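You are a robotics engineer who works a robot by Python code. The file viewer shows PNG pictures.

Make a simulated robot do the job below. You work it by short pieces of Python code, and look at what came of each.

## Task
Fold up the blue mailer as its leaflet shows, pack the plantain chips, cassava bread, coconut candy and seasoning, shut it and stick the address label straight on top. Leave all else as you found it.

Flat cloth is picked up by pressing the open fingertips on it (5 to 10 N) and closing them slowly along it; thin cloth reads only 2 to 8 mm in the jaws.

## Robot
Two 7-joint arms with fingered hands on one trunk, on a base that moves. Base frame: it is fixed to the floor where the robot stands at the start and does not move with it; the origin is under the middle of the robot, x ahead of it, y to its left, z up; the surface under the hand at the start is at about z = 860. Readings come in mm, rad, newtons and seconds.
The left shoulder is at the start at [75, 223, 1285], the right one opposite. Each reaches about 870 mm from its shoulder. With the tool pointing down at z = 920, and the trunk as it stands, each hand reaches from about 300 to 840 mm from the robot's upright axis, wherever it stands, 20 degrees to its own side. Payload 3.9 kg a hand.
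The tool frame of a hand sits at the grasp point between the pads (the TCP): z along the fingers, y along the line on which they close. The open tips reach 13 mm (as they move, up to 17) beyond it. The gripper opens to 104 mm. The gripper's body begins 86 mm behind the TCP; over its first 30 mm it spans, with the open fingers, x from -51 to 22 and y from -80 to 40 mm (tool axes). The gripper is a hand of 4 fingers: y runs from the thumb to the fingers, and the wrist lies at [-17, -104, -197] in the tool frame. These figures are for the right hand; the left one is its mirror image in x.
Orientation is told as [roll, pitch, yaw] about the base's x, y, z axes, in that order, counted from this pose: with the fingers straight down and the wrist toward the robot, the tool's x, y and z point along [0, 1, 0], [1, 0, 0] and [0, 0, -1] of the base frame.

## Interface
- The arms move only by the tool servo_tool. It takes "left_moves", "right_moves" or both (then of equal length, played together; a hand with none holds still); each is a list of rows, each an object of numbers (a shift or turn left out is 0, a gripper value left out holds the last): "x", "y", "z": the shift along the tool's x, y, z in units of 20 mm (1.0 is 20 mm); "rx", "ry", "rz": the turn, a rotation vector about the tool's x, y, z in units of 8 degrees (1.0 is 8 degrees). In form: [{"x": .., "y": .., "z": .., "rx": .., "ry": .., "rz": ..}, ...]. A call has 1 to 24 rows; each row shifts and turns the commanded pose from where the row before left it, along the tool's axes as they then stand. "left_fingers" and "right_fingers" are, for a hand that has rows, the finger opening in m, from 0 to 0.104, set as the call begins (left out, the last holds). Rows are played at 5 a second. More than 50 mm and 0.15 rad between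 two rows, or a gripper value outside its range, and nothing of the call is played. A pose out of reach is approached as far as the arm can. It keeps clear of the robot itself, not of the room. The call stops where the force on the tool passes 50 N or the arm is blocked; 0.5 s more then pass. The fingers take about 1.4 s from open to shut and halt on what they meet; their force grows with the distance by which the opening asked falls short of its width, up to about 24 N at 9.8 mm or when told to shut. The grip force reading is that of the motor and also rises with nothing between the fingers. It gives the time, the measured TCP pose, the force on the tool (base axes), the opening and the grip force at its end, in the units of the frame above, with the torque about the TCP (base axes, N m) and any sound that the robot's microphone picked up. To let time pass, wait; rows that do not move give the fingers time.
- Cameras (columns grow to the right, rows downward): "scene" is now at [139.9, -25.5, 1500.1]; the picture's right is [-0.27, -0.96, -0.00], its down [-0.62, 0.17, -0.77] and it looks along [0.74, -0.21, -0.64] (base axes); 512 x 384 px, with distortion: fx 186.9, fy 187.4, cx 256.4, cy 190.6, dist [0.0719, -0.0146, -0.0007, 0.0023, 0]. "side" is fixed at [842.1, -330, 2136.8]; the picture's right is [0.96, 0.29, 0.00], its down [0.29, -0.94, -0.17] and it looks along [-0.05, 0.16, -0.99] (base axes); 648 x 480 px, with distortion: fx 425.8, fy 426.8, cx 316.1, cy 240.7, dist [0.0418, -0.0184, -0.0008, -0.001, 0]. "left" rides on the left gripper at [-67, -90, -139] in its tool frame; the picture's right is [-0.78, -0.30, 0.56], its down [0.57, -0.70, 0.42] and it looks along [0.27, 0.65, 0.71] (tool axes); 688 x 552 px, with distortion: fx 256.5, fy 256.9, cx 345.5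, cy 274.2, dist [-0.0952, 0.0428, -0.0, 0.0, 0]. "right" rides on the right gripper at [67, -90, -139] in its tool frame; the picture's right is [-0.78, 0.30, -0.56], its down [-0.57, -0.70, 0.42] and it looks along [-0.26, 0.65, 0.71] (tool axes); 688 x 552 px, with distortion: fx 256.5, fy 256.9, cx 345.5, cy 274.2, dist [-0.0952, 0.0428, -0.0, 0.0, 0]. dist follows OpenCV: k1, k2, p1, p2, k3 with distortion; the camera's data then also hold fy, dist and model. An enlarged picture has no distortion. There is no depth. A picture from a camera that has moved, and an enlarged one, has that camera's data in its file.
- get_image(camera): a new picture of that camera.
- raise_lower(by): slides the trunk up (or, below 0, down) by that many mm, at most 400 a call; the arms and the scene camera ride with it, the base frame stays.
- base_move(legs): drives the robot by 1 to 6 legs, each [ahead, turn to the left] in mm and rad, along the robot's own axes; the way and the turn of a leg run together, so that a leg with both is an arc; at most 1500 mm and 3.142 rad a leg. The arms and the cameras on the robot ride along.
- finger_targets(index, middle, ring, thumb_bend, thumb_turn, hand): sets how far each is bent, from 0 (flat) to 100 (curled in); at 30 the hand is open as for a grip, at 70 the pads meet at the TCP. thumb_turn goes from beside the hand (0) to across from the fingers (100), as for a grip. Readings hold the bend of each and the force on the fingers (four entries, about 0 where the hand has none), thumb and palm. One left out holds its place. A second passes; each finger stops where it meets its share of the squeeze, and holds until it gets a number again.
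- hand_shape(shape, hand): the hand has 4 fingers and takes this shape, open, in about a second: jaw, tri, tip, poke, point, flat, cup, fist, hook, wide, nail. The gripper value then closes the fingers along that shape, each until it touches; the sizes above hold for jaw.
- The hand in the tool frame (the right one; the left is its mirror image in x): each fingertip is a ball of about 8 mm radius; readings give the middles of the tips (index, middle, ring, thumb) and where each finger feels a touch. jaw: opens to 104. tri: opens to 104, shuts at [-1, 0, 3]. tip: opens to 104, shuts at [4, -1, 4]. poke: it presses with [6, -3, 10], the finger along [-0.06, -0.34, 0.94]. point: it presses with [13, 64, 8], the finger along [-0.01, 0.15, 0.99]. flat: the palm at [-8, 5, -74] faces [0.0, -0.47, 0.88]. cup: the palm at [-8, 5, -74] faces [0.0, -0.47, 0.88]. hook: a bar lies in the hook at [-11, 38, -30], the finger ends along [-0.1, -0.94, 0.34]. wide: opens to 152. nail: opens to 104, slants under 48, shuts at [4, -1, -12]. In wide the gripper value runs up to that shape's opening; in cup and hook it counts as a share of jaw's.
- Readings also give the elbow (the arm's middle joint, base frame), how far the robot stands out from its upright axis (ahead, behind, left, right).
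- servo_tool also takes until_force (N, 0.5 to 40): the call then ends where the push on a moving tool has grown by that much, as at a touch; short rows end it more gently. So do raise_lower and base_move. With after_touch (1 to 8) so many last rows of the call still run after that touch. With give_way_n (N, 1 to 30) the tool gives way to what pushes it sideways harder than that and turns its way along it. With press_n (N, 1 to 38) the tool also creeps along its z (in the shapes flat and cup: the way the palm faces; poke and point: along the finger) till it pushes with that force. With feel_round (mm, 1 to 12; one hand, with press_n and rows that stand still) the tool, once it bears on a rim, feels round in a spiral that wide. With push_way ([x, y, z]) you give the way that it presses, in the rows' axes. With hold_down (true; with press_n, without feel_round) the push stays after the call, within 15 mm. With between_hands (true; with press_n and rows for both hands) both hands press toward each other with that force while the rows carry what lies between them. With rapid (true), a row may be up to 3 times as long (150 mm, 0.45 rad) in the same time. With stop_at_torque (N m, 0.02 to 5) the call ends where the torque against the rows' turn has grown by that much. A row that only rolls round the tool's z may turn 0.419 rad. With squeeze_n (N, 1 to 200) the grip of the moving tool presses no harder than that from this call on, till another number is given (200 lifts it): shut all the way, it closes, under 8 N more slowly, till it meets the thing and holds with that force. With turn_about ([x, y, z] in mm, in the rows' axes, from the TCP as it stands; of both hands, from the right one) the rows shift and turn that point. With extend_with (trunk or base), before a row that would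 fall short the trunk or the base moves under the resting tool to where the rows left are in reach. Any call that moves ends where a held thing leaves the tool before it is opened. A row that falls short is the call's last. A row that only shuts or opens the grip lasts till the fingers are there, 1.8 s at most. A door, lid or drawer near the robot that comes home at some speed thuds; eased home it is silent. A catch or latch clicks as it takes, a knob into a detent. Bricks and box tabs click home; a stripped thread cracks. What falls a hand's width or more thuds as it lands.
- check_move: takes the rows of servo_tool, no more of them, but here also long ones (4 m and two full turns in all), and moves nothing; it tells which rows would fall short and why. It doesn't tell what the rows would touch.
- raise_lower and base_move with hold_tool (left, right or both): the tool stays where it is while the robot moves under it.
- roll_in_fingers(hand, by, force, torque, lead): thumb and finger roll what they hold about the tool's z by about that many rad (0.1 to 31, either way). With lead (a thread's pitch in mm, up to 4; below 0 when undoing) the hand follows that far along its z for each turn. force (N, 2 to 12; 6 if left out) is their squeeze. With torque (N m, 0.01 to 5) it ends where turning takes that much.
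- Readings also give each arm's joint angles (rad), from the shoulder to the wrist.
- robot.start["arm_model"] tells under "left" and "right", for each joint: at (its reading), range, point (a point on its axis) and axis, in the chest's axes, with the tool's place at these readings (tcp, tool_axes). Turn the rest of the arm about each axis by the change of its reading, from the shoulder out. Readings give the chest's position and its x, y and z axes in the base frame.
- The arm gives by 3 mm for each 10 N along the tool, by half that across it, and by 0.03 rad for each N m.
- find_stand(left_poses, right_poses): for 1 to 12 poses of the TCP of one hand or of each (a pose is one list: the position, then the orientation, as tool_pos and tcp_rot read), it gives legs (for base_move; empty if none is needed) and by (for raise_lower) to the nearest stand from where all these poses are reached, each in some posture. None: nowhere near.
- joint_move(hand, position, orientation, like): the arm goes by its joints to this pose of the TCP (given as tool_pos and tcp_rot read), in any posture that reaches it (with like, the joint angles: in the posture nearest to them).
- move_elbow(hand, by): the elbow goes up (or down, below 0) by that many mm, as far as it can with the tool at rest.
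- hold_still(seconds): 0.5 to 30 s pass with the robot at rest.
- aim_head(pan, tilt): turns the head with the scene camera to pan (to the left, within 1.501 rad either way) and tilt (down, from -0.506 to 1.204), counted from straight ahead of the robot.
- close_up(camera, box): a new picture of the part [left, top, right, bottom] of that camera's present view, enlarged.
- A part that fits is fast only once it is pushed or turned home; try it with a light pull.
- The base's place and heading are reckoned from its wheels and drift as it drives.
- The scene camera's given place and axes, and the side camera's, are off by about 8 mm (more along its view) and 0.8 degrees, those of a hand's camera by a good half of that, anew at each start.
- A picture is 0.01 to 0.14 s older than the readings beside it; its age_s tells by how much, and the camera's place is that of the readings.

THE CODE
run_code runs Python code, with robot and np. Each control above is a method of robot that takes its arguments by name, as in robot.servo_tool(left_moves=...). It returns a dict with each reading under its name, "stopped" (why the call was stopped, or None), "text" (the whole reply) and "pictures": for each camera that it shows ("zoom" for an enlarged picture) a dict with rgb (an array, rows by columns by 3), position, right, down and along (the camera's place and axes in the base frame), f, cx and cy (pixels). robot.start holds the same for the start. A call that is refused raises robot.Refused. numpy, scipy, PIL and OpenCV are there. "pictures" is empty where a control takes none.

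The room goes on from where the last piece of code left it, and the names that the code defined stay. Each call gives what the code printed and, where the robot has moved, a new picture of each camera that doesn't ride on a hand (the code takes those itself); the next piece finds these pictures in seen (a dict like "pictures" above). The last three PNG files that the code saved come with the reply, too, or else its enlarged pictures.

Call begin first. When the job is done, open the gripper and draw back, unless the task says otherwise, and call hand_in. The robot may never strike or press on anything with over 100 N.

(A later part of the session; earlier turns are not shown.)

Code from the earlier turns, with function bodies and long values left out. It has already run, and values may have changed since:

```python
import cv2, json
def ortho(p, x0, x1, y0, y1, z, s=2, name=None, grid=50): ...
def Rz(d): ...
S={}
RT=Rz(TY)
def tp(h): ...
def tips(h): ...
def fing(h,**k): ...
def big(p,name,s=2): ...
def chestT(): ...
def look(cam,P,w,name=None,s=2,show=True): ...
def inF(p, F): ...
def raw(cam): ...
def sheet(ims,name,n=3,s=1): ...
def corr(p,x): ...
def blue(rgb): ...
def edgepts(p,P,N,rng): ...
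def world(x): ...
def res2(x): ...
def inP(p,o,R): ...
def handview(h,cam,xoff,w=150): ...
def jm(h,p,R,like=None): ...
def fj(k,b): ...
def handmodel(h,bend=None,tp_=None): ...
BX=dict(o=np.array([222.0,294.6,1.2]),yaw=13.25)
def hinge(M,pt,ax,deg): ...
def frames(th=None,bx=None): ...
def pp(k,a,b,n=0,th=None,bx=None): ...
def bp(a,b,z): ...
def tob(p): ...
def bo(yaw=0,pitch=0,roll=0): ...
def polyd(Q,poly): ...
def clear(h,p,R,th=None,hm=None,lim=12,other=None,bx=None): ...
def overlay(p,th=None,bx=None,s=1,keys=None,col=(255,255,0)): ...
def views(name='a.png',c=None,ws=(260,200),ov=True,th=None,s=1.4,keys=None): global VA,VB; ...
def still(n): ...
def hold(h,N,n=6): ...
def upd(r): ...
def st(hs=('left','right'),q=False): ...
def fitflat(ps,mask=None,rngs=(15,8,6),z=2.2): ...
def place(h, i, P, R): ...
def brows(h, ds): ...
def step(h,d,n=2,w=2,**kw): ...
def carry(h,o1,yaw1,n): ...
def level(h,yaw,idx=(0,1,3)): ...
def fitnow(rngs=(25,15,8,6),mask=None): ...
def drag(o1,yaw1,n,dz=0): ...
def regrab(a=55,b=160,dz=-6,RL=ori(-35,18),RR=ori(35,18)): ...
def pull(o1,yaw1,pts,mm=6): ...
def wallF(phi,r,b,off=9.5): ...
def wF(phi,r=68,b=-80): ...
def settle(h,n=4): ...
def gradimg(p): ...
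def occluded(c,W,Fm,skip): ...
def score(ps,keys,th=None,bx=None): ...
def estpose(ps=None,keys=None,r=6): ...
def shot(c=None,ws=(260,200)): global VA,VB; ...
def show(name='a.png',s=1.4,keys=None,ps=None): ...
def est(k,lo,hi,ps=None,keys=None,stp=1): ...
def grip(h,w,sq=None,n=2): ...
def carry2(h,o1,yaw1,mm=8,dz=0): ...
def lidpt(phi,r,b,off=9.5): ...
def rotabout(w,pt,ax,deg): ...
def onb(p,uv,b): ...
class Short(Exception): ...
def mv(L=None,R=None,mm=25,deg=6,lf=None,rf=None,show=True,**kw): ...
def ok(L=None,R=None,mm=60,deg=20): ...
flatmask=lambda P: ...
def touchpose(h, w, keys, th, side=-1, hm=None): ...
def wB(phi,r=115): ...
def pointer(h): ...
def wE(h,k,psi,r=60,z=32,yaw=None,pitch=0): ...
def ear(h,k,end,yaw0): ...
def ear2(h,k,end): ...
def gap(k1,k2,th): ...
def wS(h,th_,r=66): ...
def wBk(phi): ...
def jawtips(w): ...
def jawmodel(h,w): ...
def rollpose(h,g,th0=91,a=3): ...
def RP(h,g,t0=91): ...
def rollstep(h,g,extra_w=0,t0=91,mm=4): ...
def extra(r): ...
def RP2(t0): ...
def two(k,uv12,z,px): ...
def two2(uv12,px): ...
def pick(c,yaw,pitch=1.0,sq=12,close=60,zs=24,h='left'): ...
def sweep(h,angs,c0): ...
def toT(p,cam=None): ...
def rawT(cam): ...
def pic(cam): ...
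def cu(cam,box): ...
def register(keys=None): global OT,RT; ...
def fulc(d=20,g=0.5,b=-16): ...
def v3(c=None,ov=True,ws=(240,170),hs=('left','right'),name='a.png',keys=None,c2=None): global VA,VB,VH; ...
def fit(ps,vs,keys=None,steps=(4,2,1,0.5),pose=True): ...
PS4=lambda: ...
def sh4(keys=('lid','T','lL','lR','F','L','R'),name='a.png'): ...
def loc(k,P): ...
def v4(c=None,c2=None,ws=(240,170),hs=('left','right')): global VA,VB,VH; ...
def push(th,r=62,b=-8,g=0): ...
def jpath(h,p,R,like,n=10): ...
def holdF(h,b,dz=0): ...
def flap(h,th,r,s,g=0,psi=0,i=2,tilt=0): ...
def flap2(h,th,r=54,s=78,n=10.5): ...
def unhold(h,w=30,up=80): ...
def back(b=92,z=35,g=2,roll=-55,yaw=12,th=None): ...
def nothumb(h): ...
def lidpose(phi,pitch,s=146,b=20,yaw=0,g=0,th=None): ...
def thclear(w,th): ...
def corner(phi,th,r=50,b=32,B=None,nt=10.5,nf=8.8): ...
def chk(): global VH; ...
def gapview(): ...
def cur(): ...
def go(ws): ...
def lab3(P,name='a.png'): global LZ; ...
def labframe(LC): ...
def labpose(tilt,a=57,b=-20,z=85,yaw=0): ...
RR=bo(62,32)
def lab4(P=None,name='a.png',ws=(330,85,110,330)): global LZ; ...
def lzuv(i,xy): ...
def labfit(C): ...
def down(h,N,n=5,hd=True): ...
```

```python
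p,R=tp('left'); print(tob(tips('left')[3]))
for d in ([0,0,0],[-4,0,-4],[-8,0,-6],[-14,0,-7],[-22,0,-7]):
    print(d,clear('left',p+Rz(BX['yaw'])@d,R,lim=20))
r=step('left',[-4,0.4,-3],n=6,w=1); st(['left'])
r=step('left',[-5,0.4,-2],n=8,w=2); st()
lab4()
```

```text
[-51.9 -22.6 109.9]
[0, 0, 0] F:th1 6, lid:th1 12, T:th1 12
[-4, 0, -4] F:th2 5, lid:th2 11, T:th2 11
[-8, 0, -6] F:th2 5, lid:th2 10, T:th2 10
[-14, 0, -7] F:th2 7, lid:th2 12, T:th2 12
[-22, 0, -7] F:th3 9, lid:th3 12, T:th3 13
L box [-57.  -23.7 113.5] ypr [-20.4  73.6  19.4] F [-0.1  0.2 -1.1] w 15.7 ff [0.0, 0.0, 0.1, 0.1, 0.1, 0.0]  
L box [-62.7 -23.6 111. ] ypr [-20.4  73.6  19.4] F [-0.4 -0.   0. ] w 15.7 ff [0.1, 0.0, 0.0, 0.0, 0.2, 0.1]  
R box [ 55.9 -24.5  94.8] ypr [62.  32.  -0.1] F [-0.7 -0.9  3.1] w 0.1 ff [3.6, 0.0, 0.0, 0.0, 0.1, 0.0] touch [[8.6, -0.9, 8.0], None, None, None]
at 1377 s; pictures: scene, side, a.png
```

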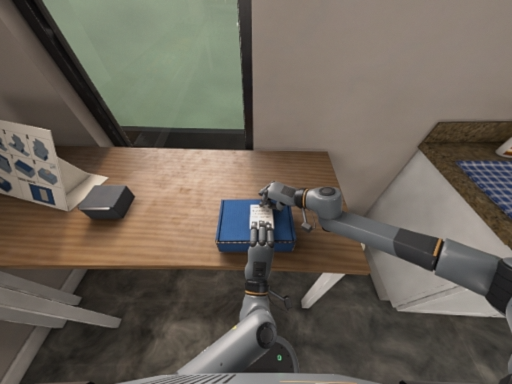

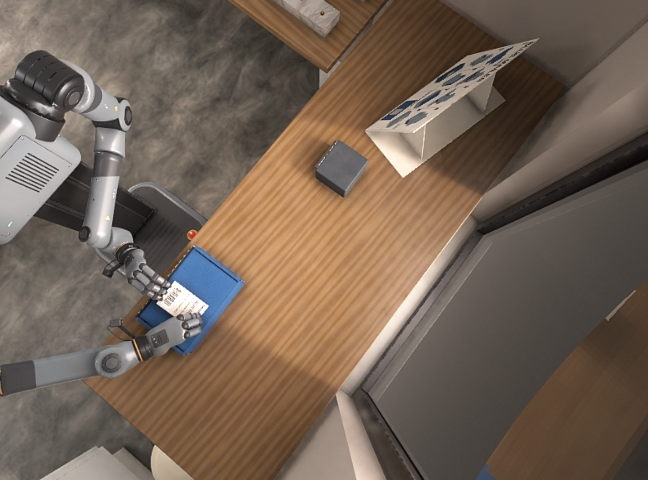

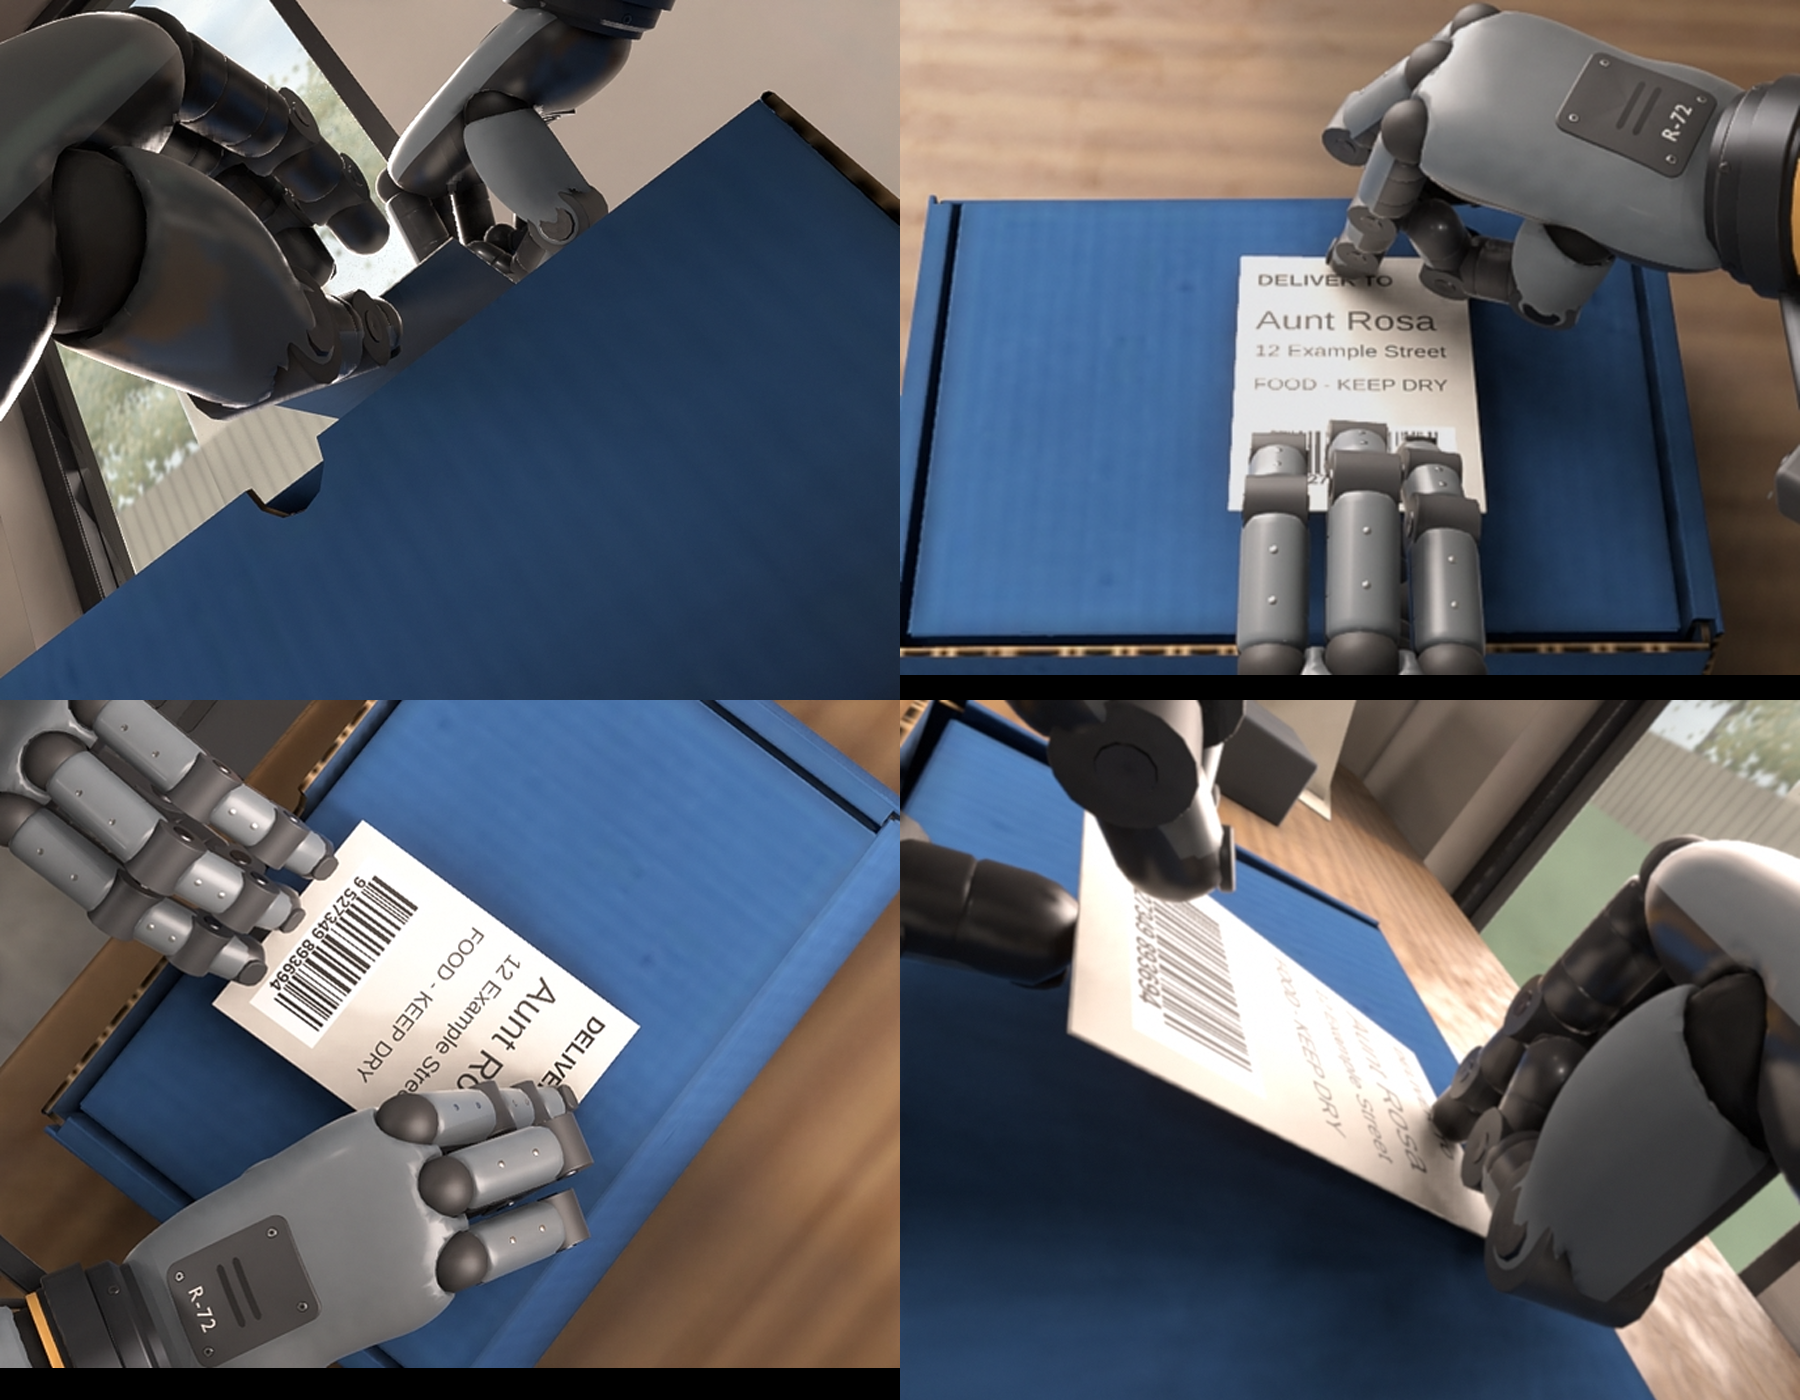

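```python
r=step('left',[-1.5,0.2,-3.5],n=6,w=1); st(['left'])
r=step('left',[-9,0,-1],n=14,w=3); st()
lab4()
```

```text
L box [-63.4 -22.8 108.8] ypr [-20.3  73.5  19.4] F [-0.4  0.1  0.9] w 15.7 ff [0.0, 0.0, 0.1, 0.0, 0.2, 0.0]  
L box [-73.5 -21.7 107.7] ypr [-20.3  73.5  19.3] F [-0.3  0.4 -0.2] w 17.1 ff [0.1, 0.0, 0.1, 0.1, 0.1, 0.0]  
R box [ 54.8 -24.   93.6] ypr [62.  32.  -0.2] F [0.  0.  4.9] w 0.1 ff [4.1, 0.1, 0.0, 0.0, 0.1, 0.1] touch [[7.5, -0.5, 8.5], None, None, None]
at 1383 s; pictures: scene, side, a.png
```

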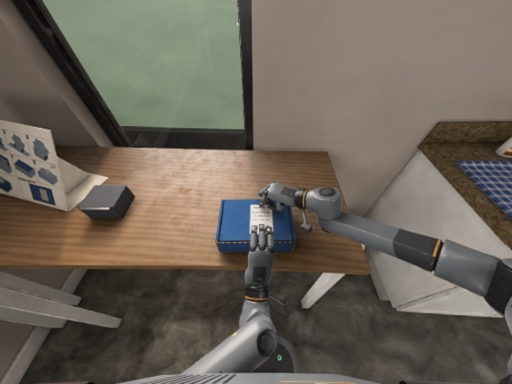

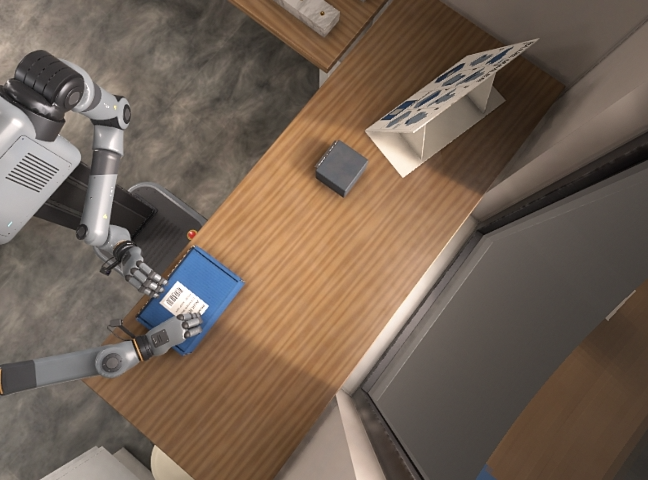

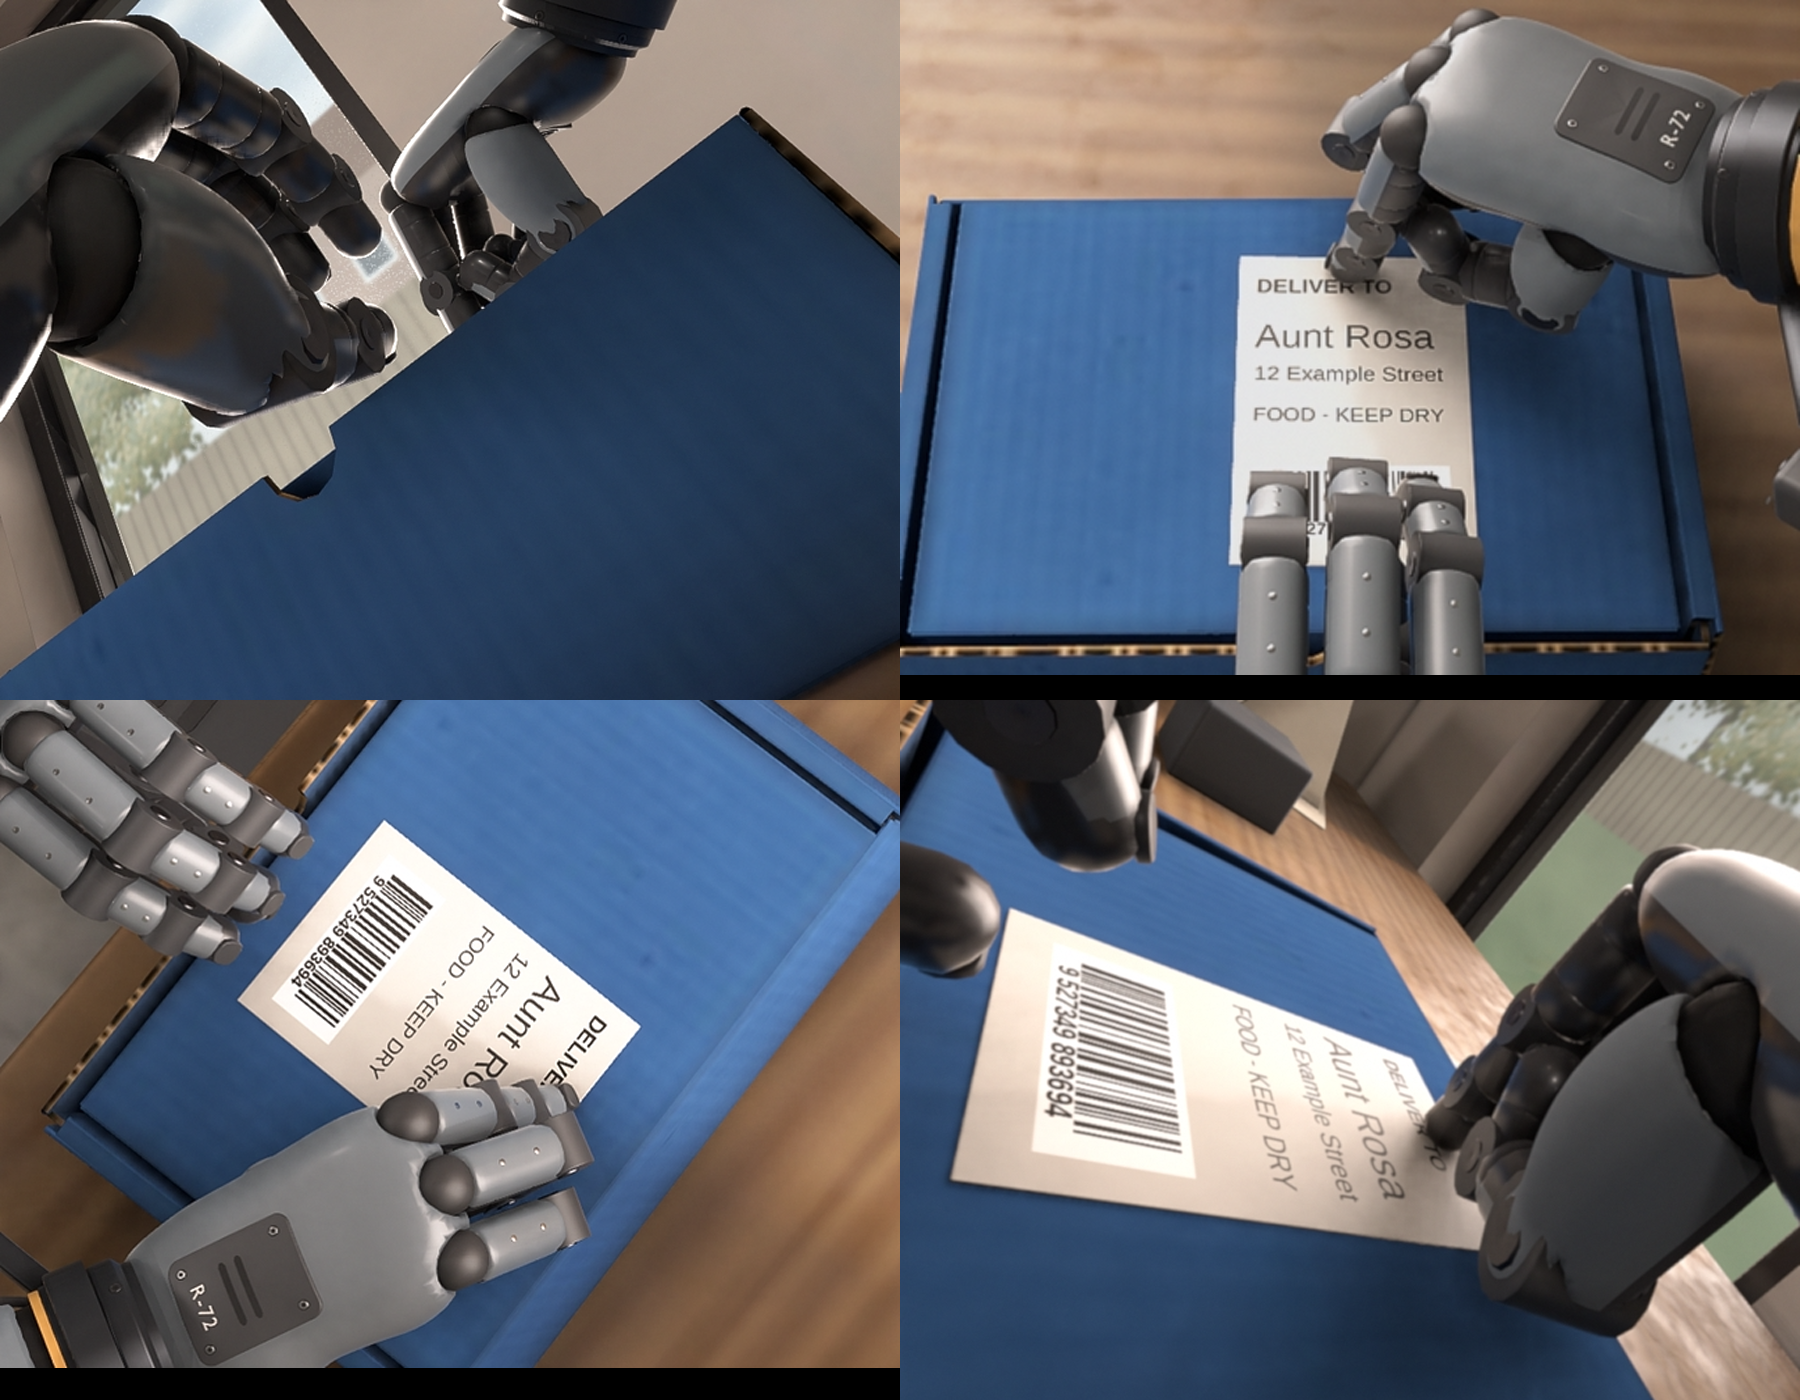

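```python
p,R=tp('left')
ws=[(p+[-6,0,30],R),(bp(-75,120,165),bo(0,68)),(bp(-60,260,175),bo(0,62))]
ok(L=ws)
mv(L=ws,mm=12,deg=3)
step('right',[0,0,25],n=6,w=1)
mv(R=place('right',0,bp(40,-130,150),RR),mm=14)
st(q=True)
VS=look('side',bp(0,0,84),150); VC=look('scene',bp(0,0,84),100)
u0,v0=BX['o'][:2]
sheet([ortho(p,u0-110,u0+110,v0-150,v0+150,84,s=3,grid=0) for p in (VS,VC)],'a.png',2)
```

```text
CHK every row is in reach | left fingertips at the last pose, as now bent (base frame): [[545.0, -148.0, 1055.0], [552.0, -129.0, 1055.0], [556.0, -108.0, 1058.0], [534.0, -134.0, 1029.0]]
L box [-59.7 260.8 175.8] ypr [ 0.1 62.1 -0.1] F [-0.6  0.1  1. ] w 17.1 ff [0.0, 0.0, 0.0, 0.0, 0.1, 0.0]  
R box [  46.4 -134.9  152.2] ypr [62.2 32.3  0.1] F [ 0.2 -0.   0.6] w 0.1 ff [0.0, 0.0, 0.0, 0.0, 0.0, 0.1]  
L box [-58.7 260.1 175.5] ypr [ 0.  62.1  0.1] F [0.7 0.1 0.5] w 17.1 ff [0.0, 0.1, 0.1, 0.1, 0.1, 0.0]  q [-0.83, 0.38, -0.19, 2.51, 1.32, 0.23, -1.13] elb [-494.  675.  238.]
R box [  46.4 -134.9  152.2] ypr [62.2 32.3  0.1] F [ 0.2 -0.   0.6] w 0.1 ff [0.0, 0.0, 0.0, 0.0, 0.0, 0.1]  q [0.44, 1.28, -0.94, 1.78, -0.34, 0.46, 1.35] elb [-171. -107.  355.]
at 1393 s; pictures: scene, side, a.png
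```

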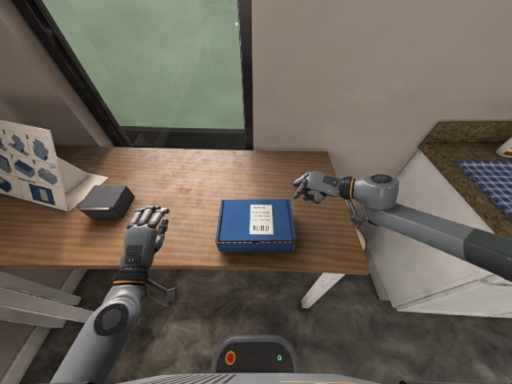

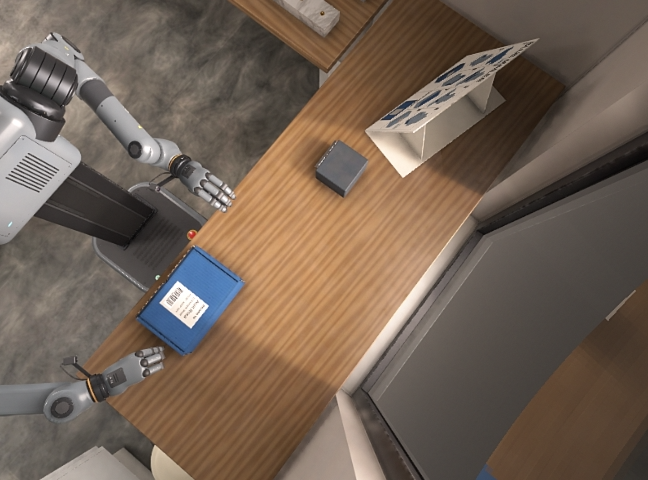

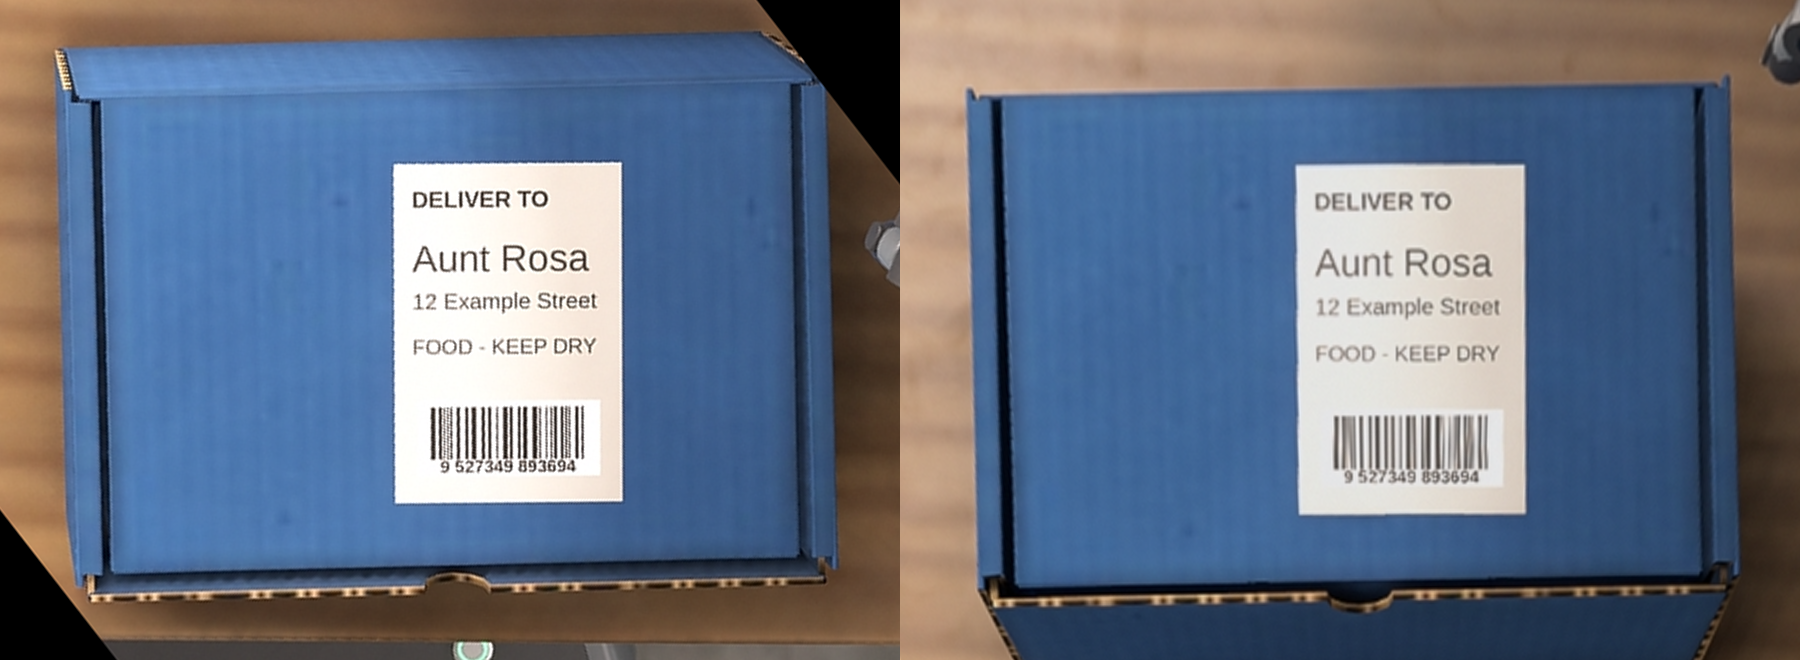

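```python
def dab(a,b,N=7,n=8):
    mv(R=place('right',0,bp(a,b,101),RR),mm=12,show=False)
    mv(R=place('right',0,bp(a,b,93.5),RR),mm=3,show=False)
    down('right',N,n,hd=False)
    print((a,b),tob(tips('right')[0]),S['right_finger forces'][0],S['right_wrist_force'],S['right_bend'][0])
    step('right',[0,0,11],n=2,w=0)
mv(R=place('right',0,bp(20,-40,120),RR),mm=14)
for a,b in [(20,-20),(-1,-20),(-25,-20)]: dab(a,b)
lab4()
```

```text
R box [ 23.8 -42.6 121.8] ypr [61.8 32.2  0.1] F [-0.6  0.2  1. ] w 0.1 ff [0.1, 0.1, 0.0, 0.1, 0.0, 0.0]  
(20, -20) [ 21.7 -20.   91.3] 5.8 [0.4, -0.9, 5.8] 71.0
(-1, -20) [ -1.8 -15.5  89.4] 7.9 [-2.8, -2.4, 8.1] 71.0
(-25, -20) [-26.2 -20.9  88.1] 7.3 [-0.6, -1.2, 6.8] 71.0
at 1409 s; pictures: scene, side, a.png
```

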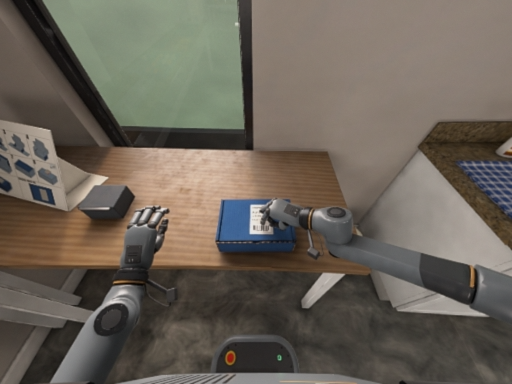

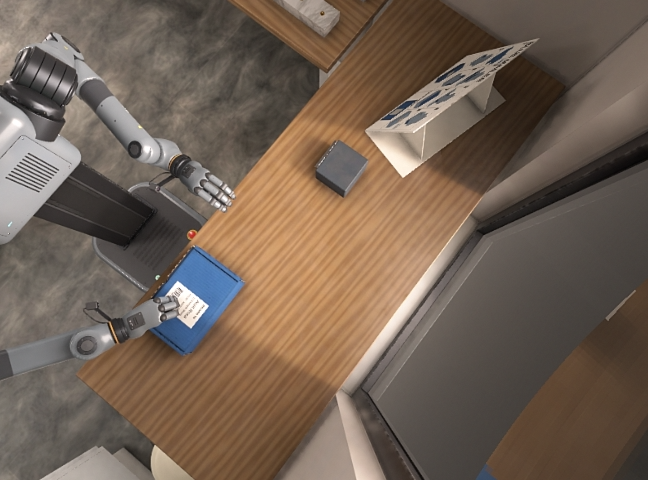

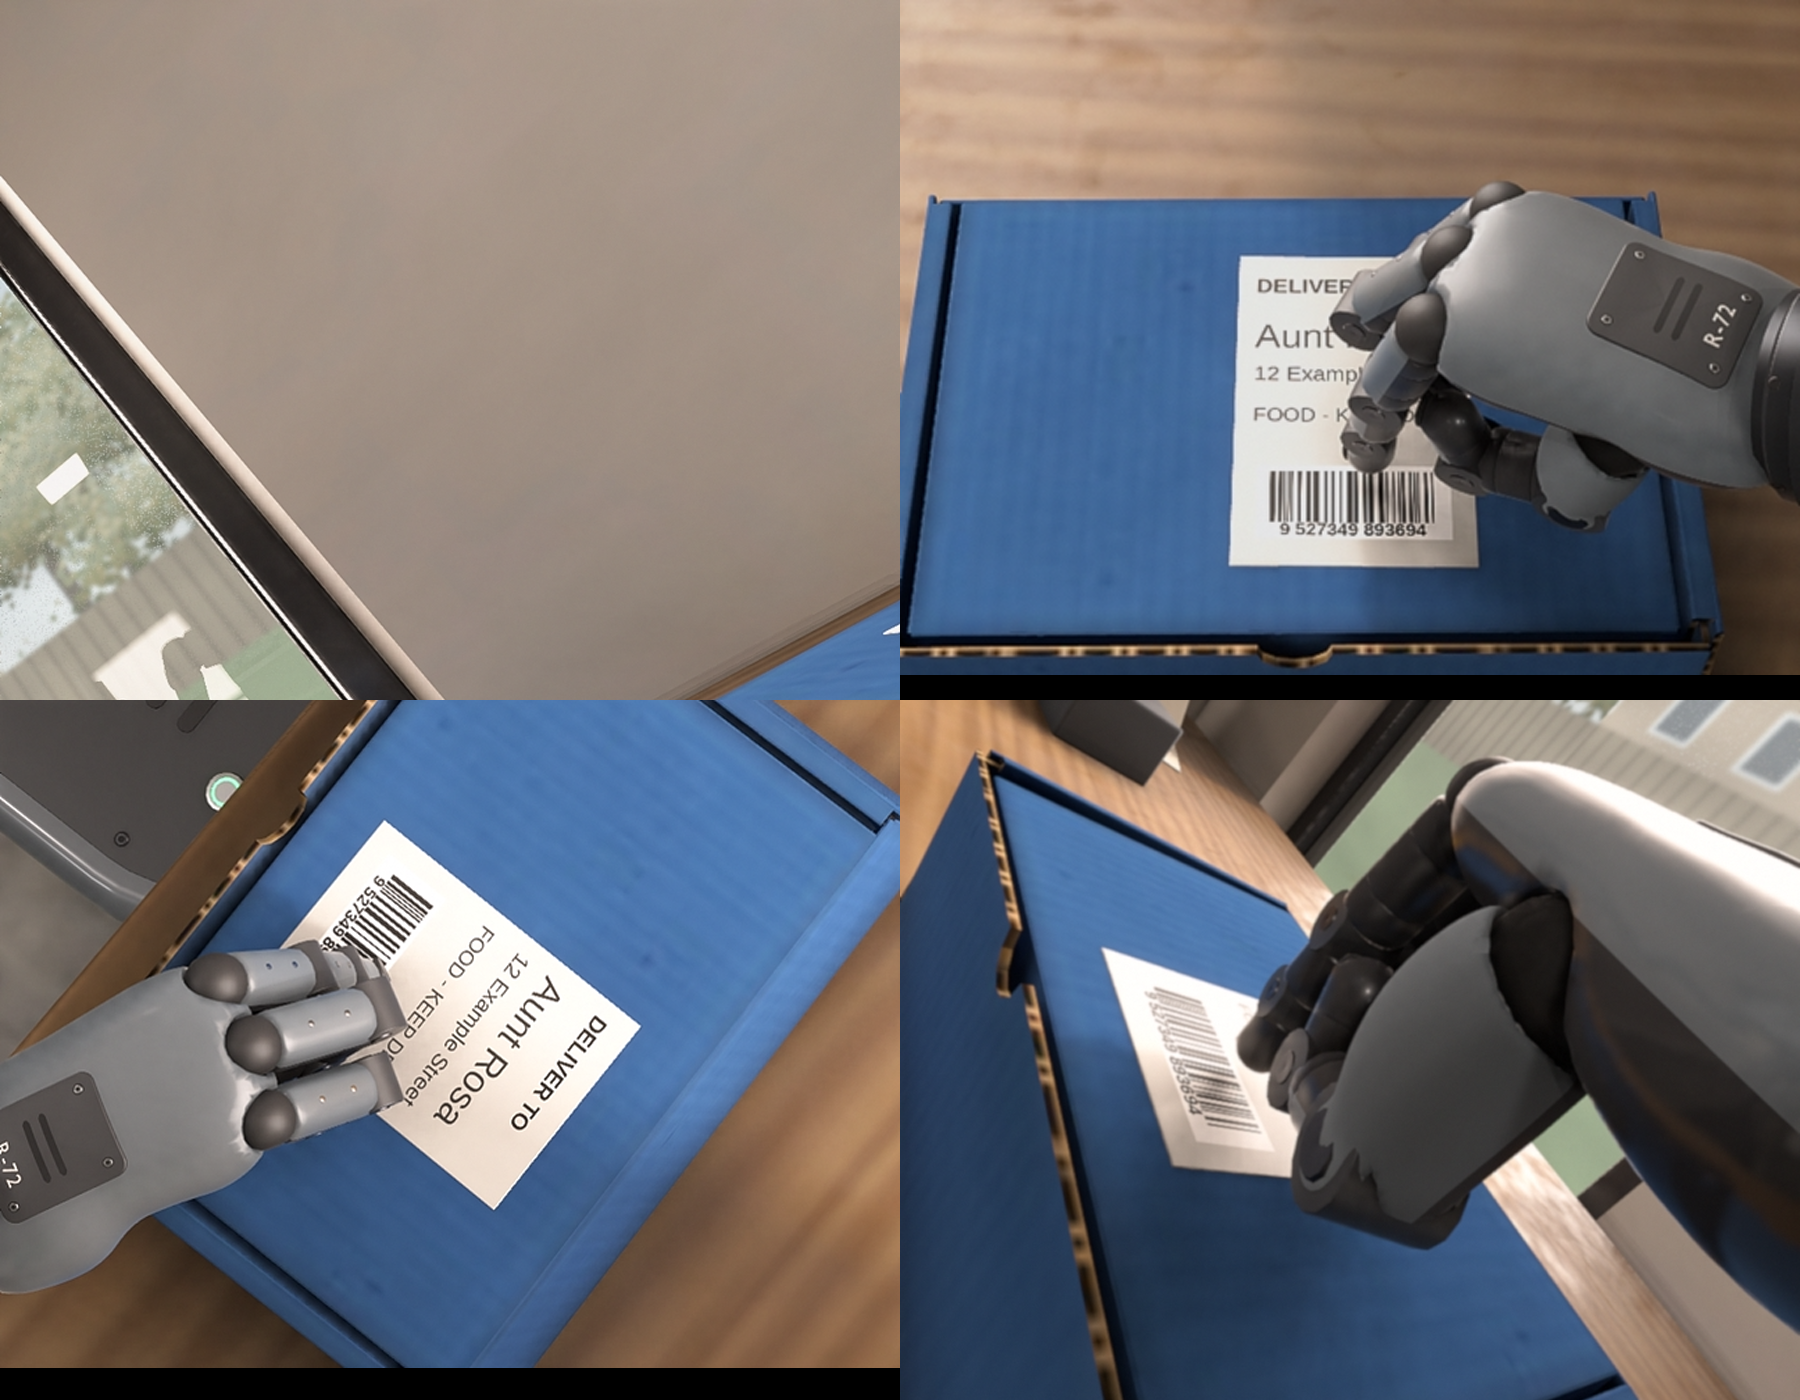

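```python
for a,b in [(46,-20),(46,6),(22,6),(-1,6),(-25,6),(-48,6),(-48,-21),(-48,-48),(-25,-48),(-1,-48),(22,-48),(46,-48)]: dab(a,b,N=6.5 if a>-40 else 6,n=8)
mv(R=place('right',0,bp(40,-130,150),RR),mm=14)
VS=look('side',bp(0,0,84),150); VC=look('scene',bp(0,0,84),100)
sheet([ortho(p,u0-110,u0+110,v0-150,v0+150,84,s=3,grid=0) for p in (VS,VC)],'a.png',2)
big(look('right',bp(0,-20,84),420),'b.png',2)
```

```text
(46, -20) [ 45.3 -20.7  92. ] 6.1 [-0.2, -0.6, 5.7] 71.0
(46, 6) [46.4  4.2 90.9] 5.9 [-1.1, -0.8, 5.3] 71.0
(22, 6) [21.3  7.  90.2] 6.8 [0.3, 0.2, 6.9] 71.0
(-1, 6) [-1.4  6.1 91.6] 7.6 [0.9, -1.4, 7.4] 71.0
(-25, 6) [-25.9   6.6  88.6] 6.5 [0.1, -1.2, 6.4] 71.0
(-48, 6) [-47.3   5.6  87.8] 6.0 [0.0, -1.5, 5.6] 71.0
(-48, -21) [-49.1 -23.4  88. ] 5.9 [-0.7, -1.2, 5.7] 71.0
(-48, -48) [-48.6 -48.8  88.3] 6.6 [-1.2, 0.0, 7.1] 71.0
(-25, -48) [-27.  -48.6  88.1] 6.8 [0.8, -0.2, 6.7] 71.0
(-1, -48) [ -1.6 -47.5  87.7] 6.4 [-0.7, -0.5, 6.3] 71.0
(22, -48) [ 24.3 -45.4  90.6] 5.3 [0.1, -0.8, 5.1] 71.0
(46, -48) [ 45.3 -48.3  90.9] 6.9 [-0.3, -0.8, 7.4] 71.0
R box [  47.6 -135.9  153.8] ypr [62.2 32.  -0.1] F [0.  0.  0.3] w 0.1 ff [0.1, 0.1, 0.0, 0.0, 0.0, 0.1]
at 1469 s; pictures: scene, side, a.png, b.png
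```

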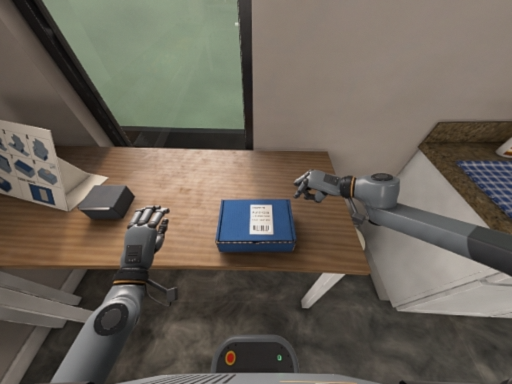

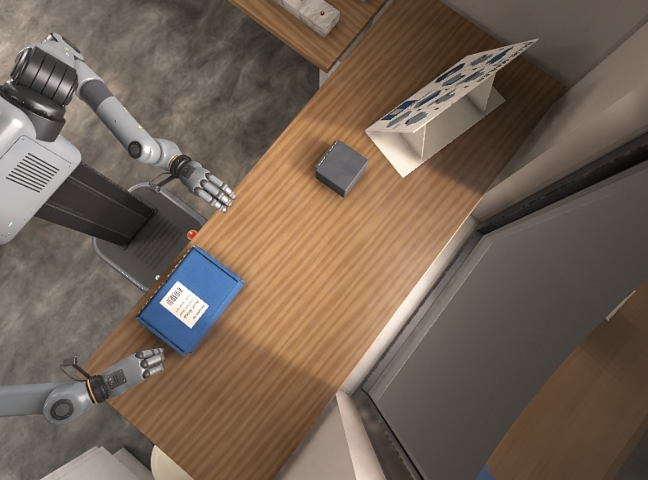

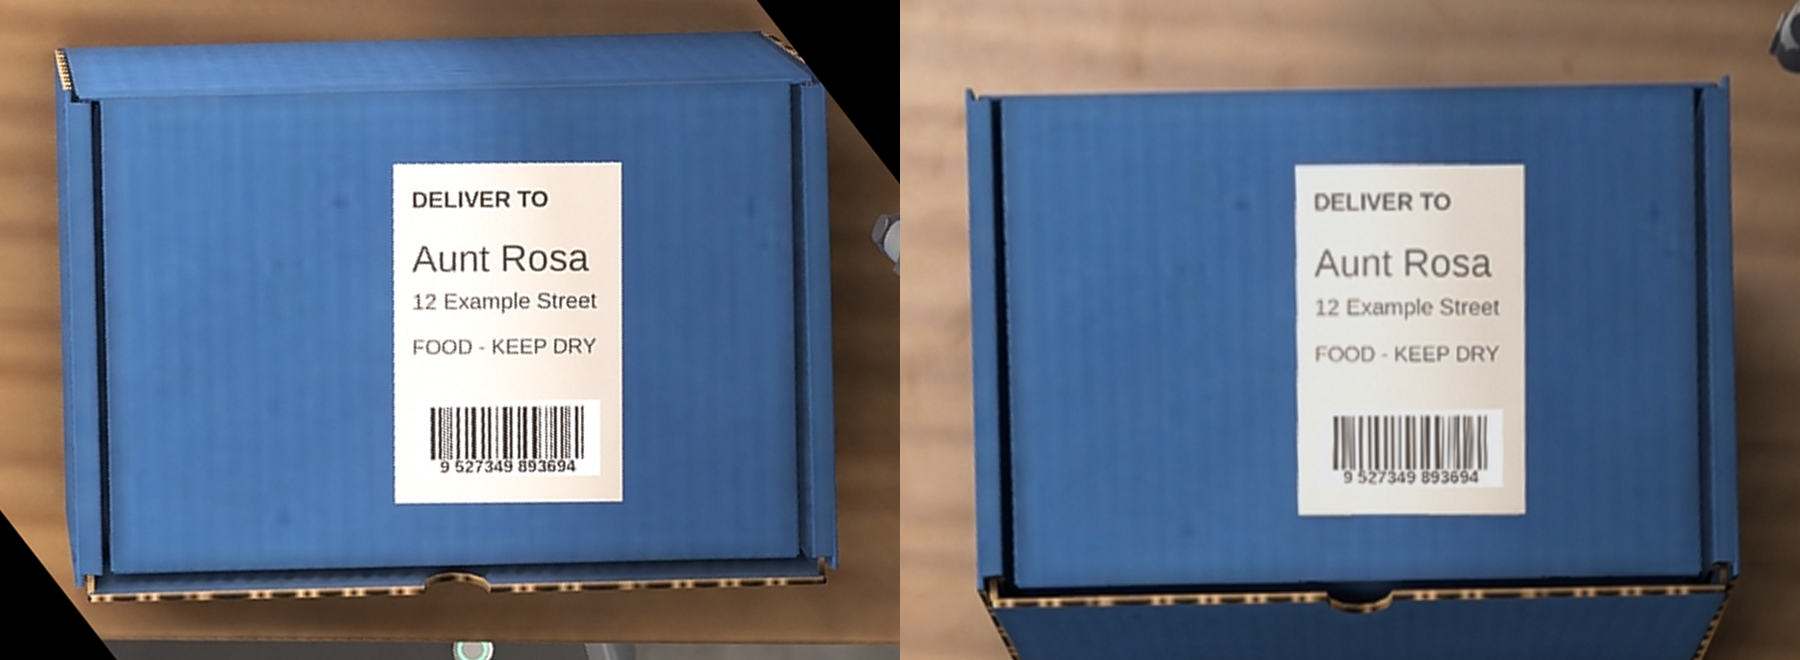

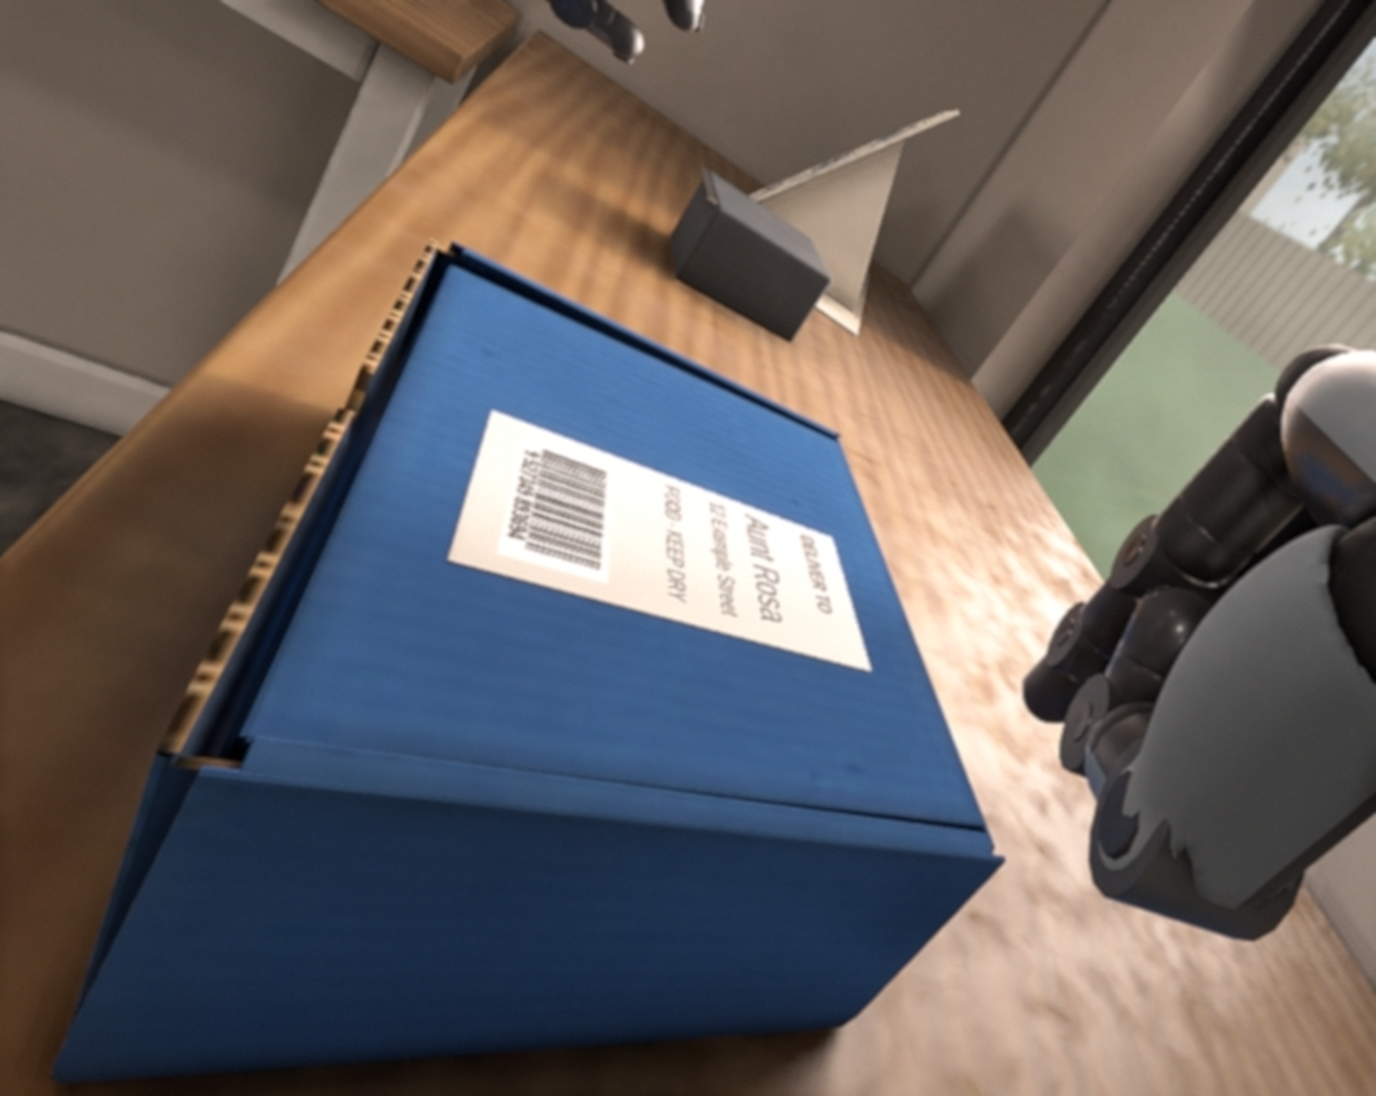

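```python
def labcorn(p):
    im=ortho(p,u0-110,u0+110,v0-150,v0+150,84,s=4,grid=0).astype(float)
    m=((im[...,0]>150)&(im[...,2]>130)).astype(np.uint8)
    m=cv2.morphologyEx(m,cv2.MORPH_CLOSE,np.ones((25,25),np.uint8)); m[:150]=0; m[720:]=0; m[:,:400]=0; m[:,950:]=0
    c=max(cv2.findContours(m,cv2.RETR_EXTERNAL,cv2.CHAIN_APPROX_NONE)[0],key=cv2.contourArea); M=cv2.moments(c)
    cx,cy=M['m10']/M['m00'],M['m01']/M['m00']; ang=0.5*np.degrees(np.arctan2(2*M['mu11'],M['mu02']-M['mu20']))
    lid=((im[...,2]-im[...,0]>40)).astype(np.uint8); c2=max(cv2.findContours(lid,cv2.RETR_EXTERNAL,cv2.CHAIN_APPROX_NONE)[0],key=cv2.contourArea); M2=cv2.moments(cv2.convexHull(c2))
    return tob(np.array([u0+110-cy/4,v0+150-cx/4,84])),round(ang,2),round(M2['m10']/M2['m00']/4,1),round(M2['m01']/M2['m00']/4,1)
print(labcorn(VS),labcorn(VC))
mv(R=place('right',0,bp(0,-20,120),RR),mm=14,show=False)
mv(R=place('right',0,bp(0,-20,93),RR),mm=4,show=False)
down('right',2.5,6,hd=False); print(tob(tips('right')[0]),S['right_wrist_force'])
d=(tp('right')[1].T@[0,0,-1.]).tolist()
for i in range(3):
    step('right',[3,0,0],n=3,w=0,press_n=2.5,push_way=d); print(tob(tips('right')[0]),np.array(S['right_wrist_force'])@RT)
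step('right',[0,0,15],n=3,w=0)
mv(R=place('right',0,bp(40,-130,150),RR),mm=14)
VS=look('side',bp(0,0,84),150); VC=look('scene',bp(0,0,84),100)
print(labcorn(VS),labcorn(VC))
sheet([ortho(p,u0-110,u0+110,v0-150,v0+150,84,s=3,grid=0) for p in (VS,VC)],'a.png',2)
```

```text
(array([ -1.1, -19.1,  84. ]), np.float64(-0.01), 148.1, 103.0) (array([ -3.4, -19.9,  84. ]), np.float64(0.48), 144.6, 111.7)
[  1.4 -21.4  90.5] [0.2, -0.1, 1.8]
[  0.8 -21.6  91.4] [-0.7  1.6  3.2]
[  4.  -22.7  90.1] [-1.   0.6  2.6]
[  8.6 -21.   91.1] [-0.7 -0.1  1.7]
R box [  45.8 -135.2  151.9] ypr [61.8 31.7  0.2] F [ 0.1 -0.3  0.2] w 0.1 ff [0.1, 0.0, 0.0, 0.0, 0.1, 0.1]  
(array([ -1.1, -19.1,  84. ]), np.float64(-0.02), 148.1, 103.0) (array([ -3.3, -20. ,  84. ]), np.float64(0.48), 150.5, 111.7)
at 1480 s; pictures: scene, side, a.png
```

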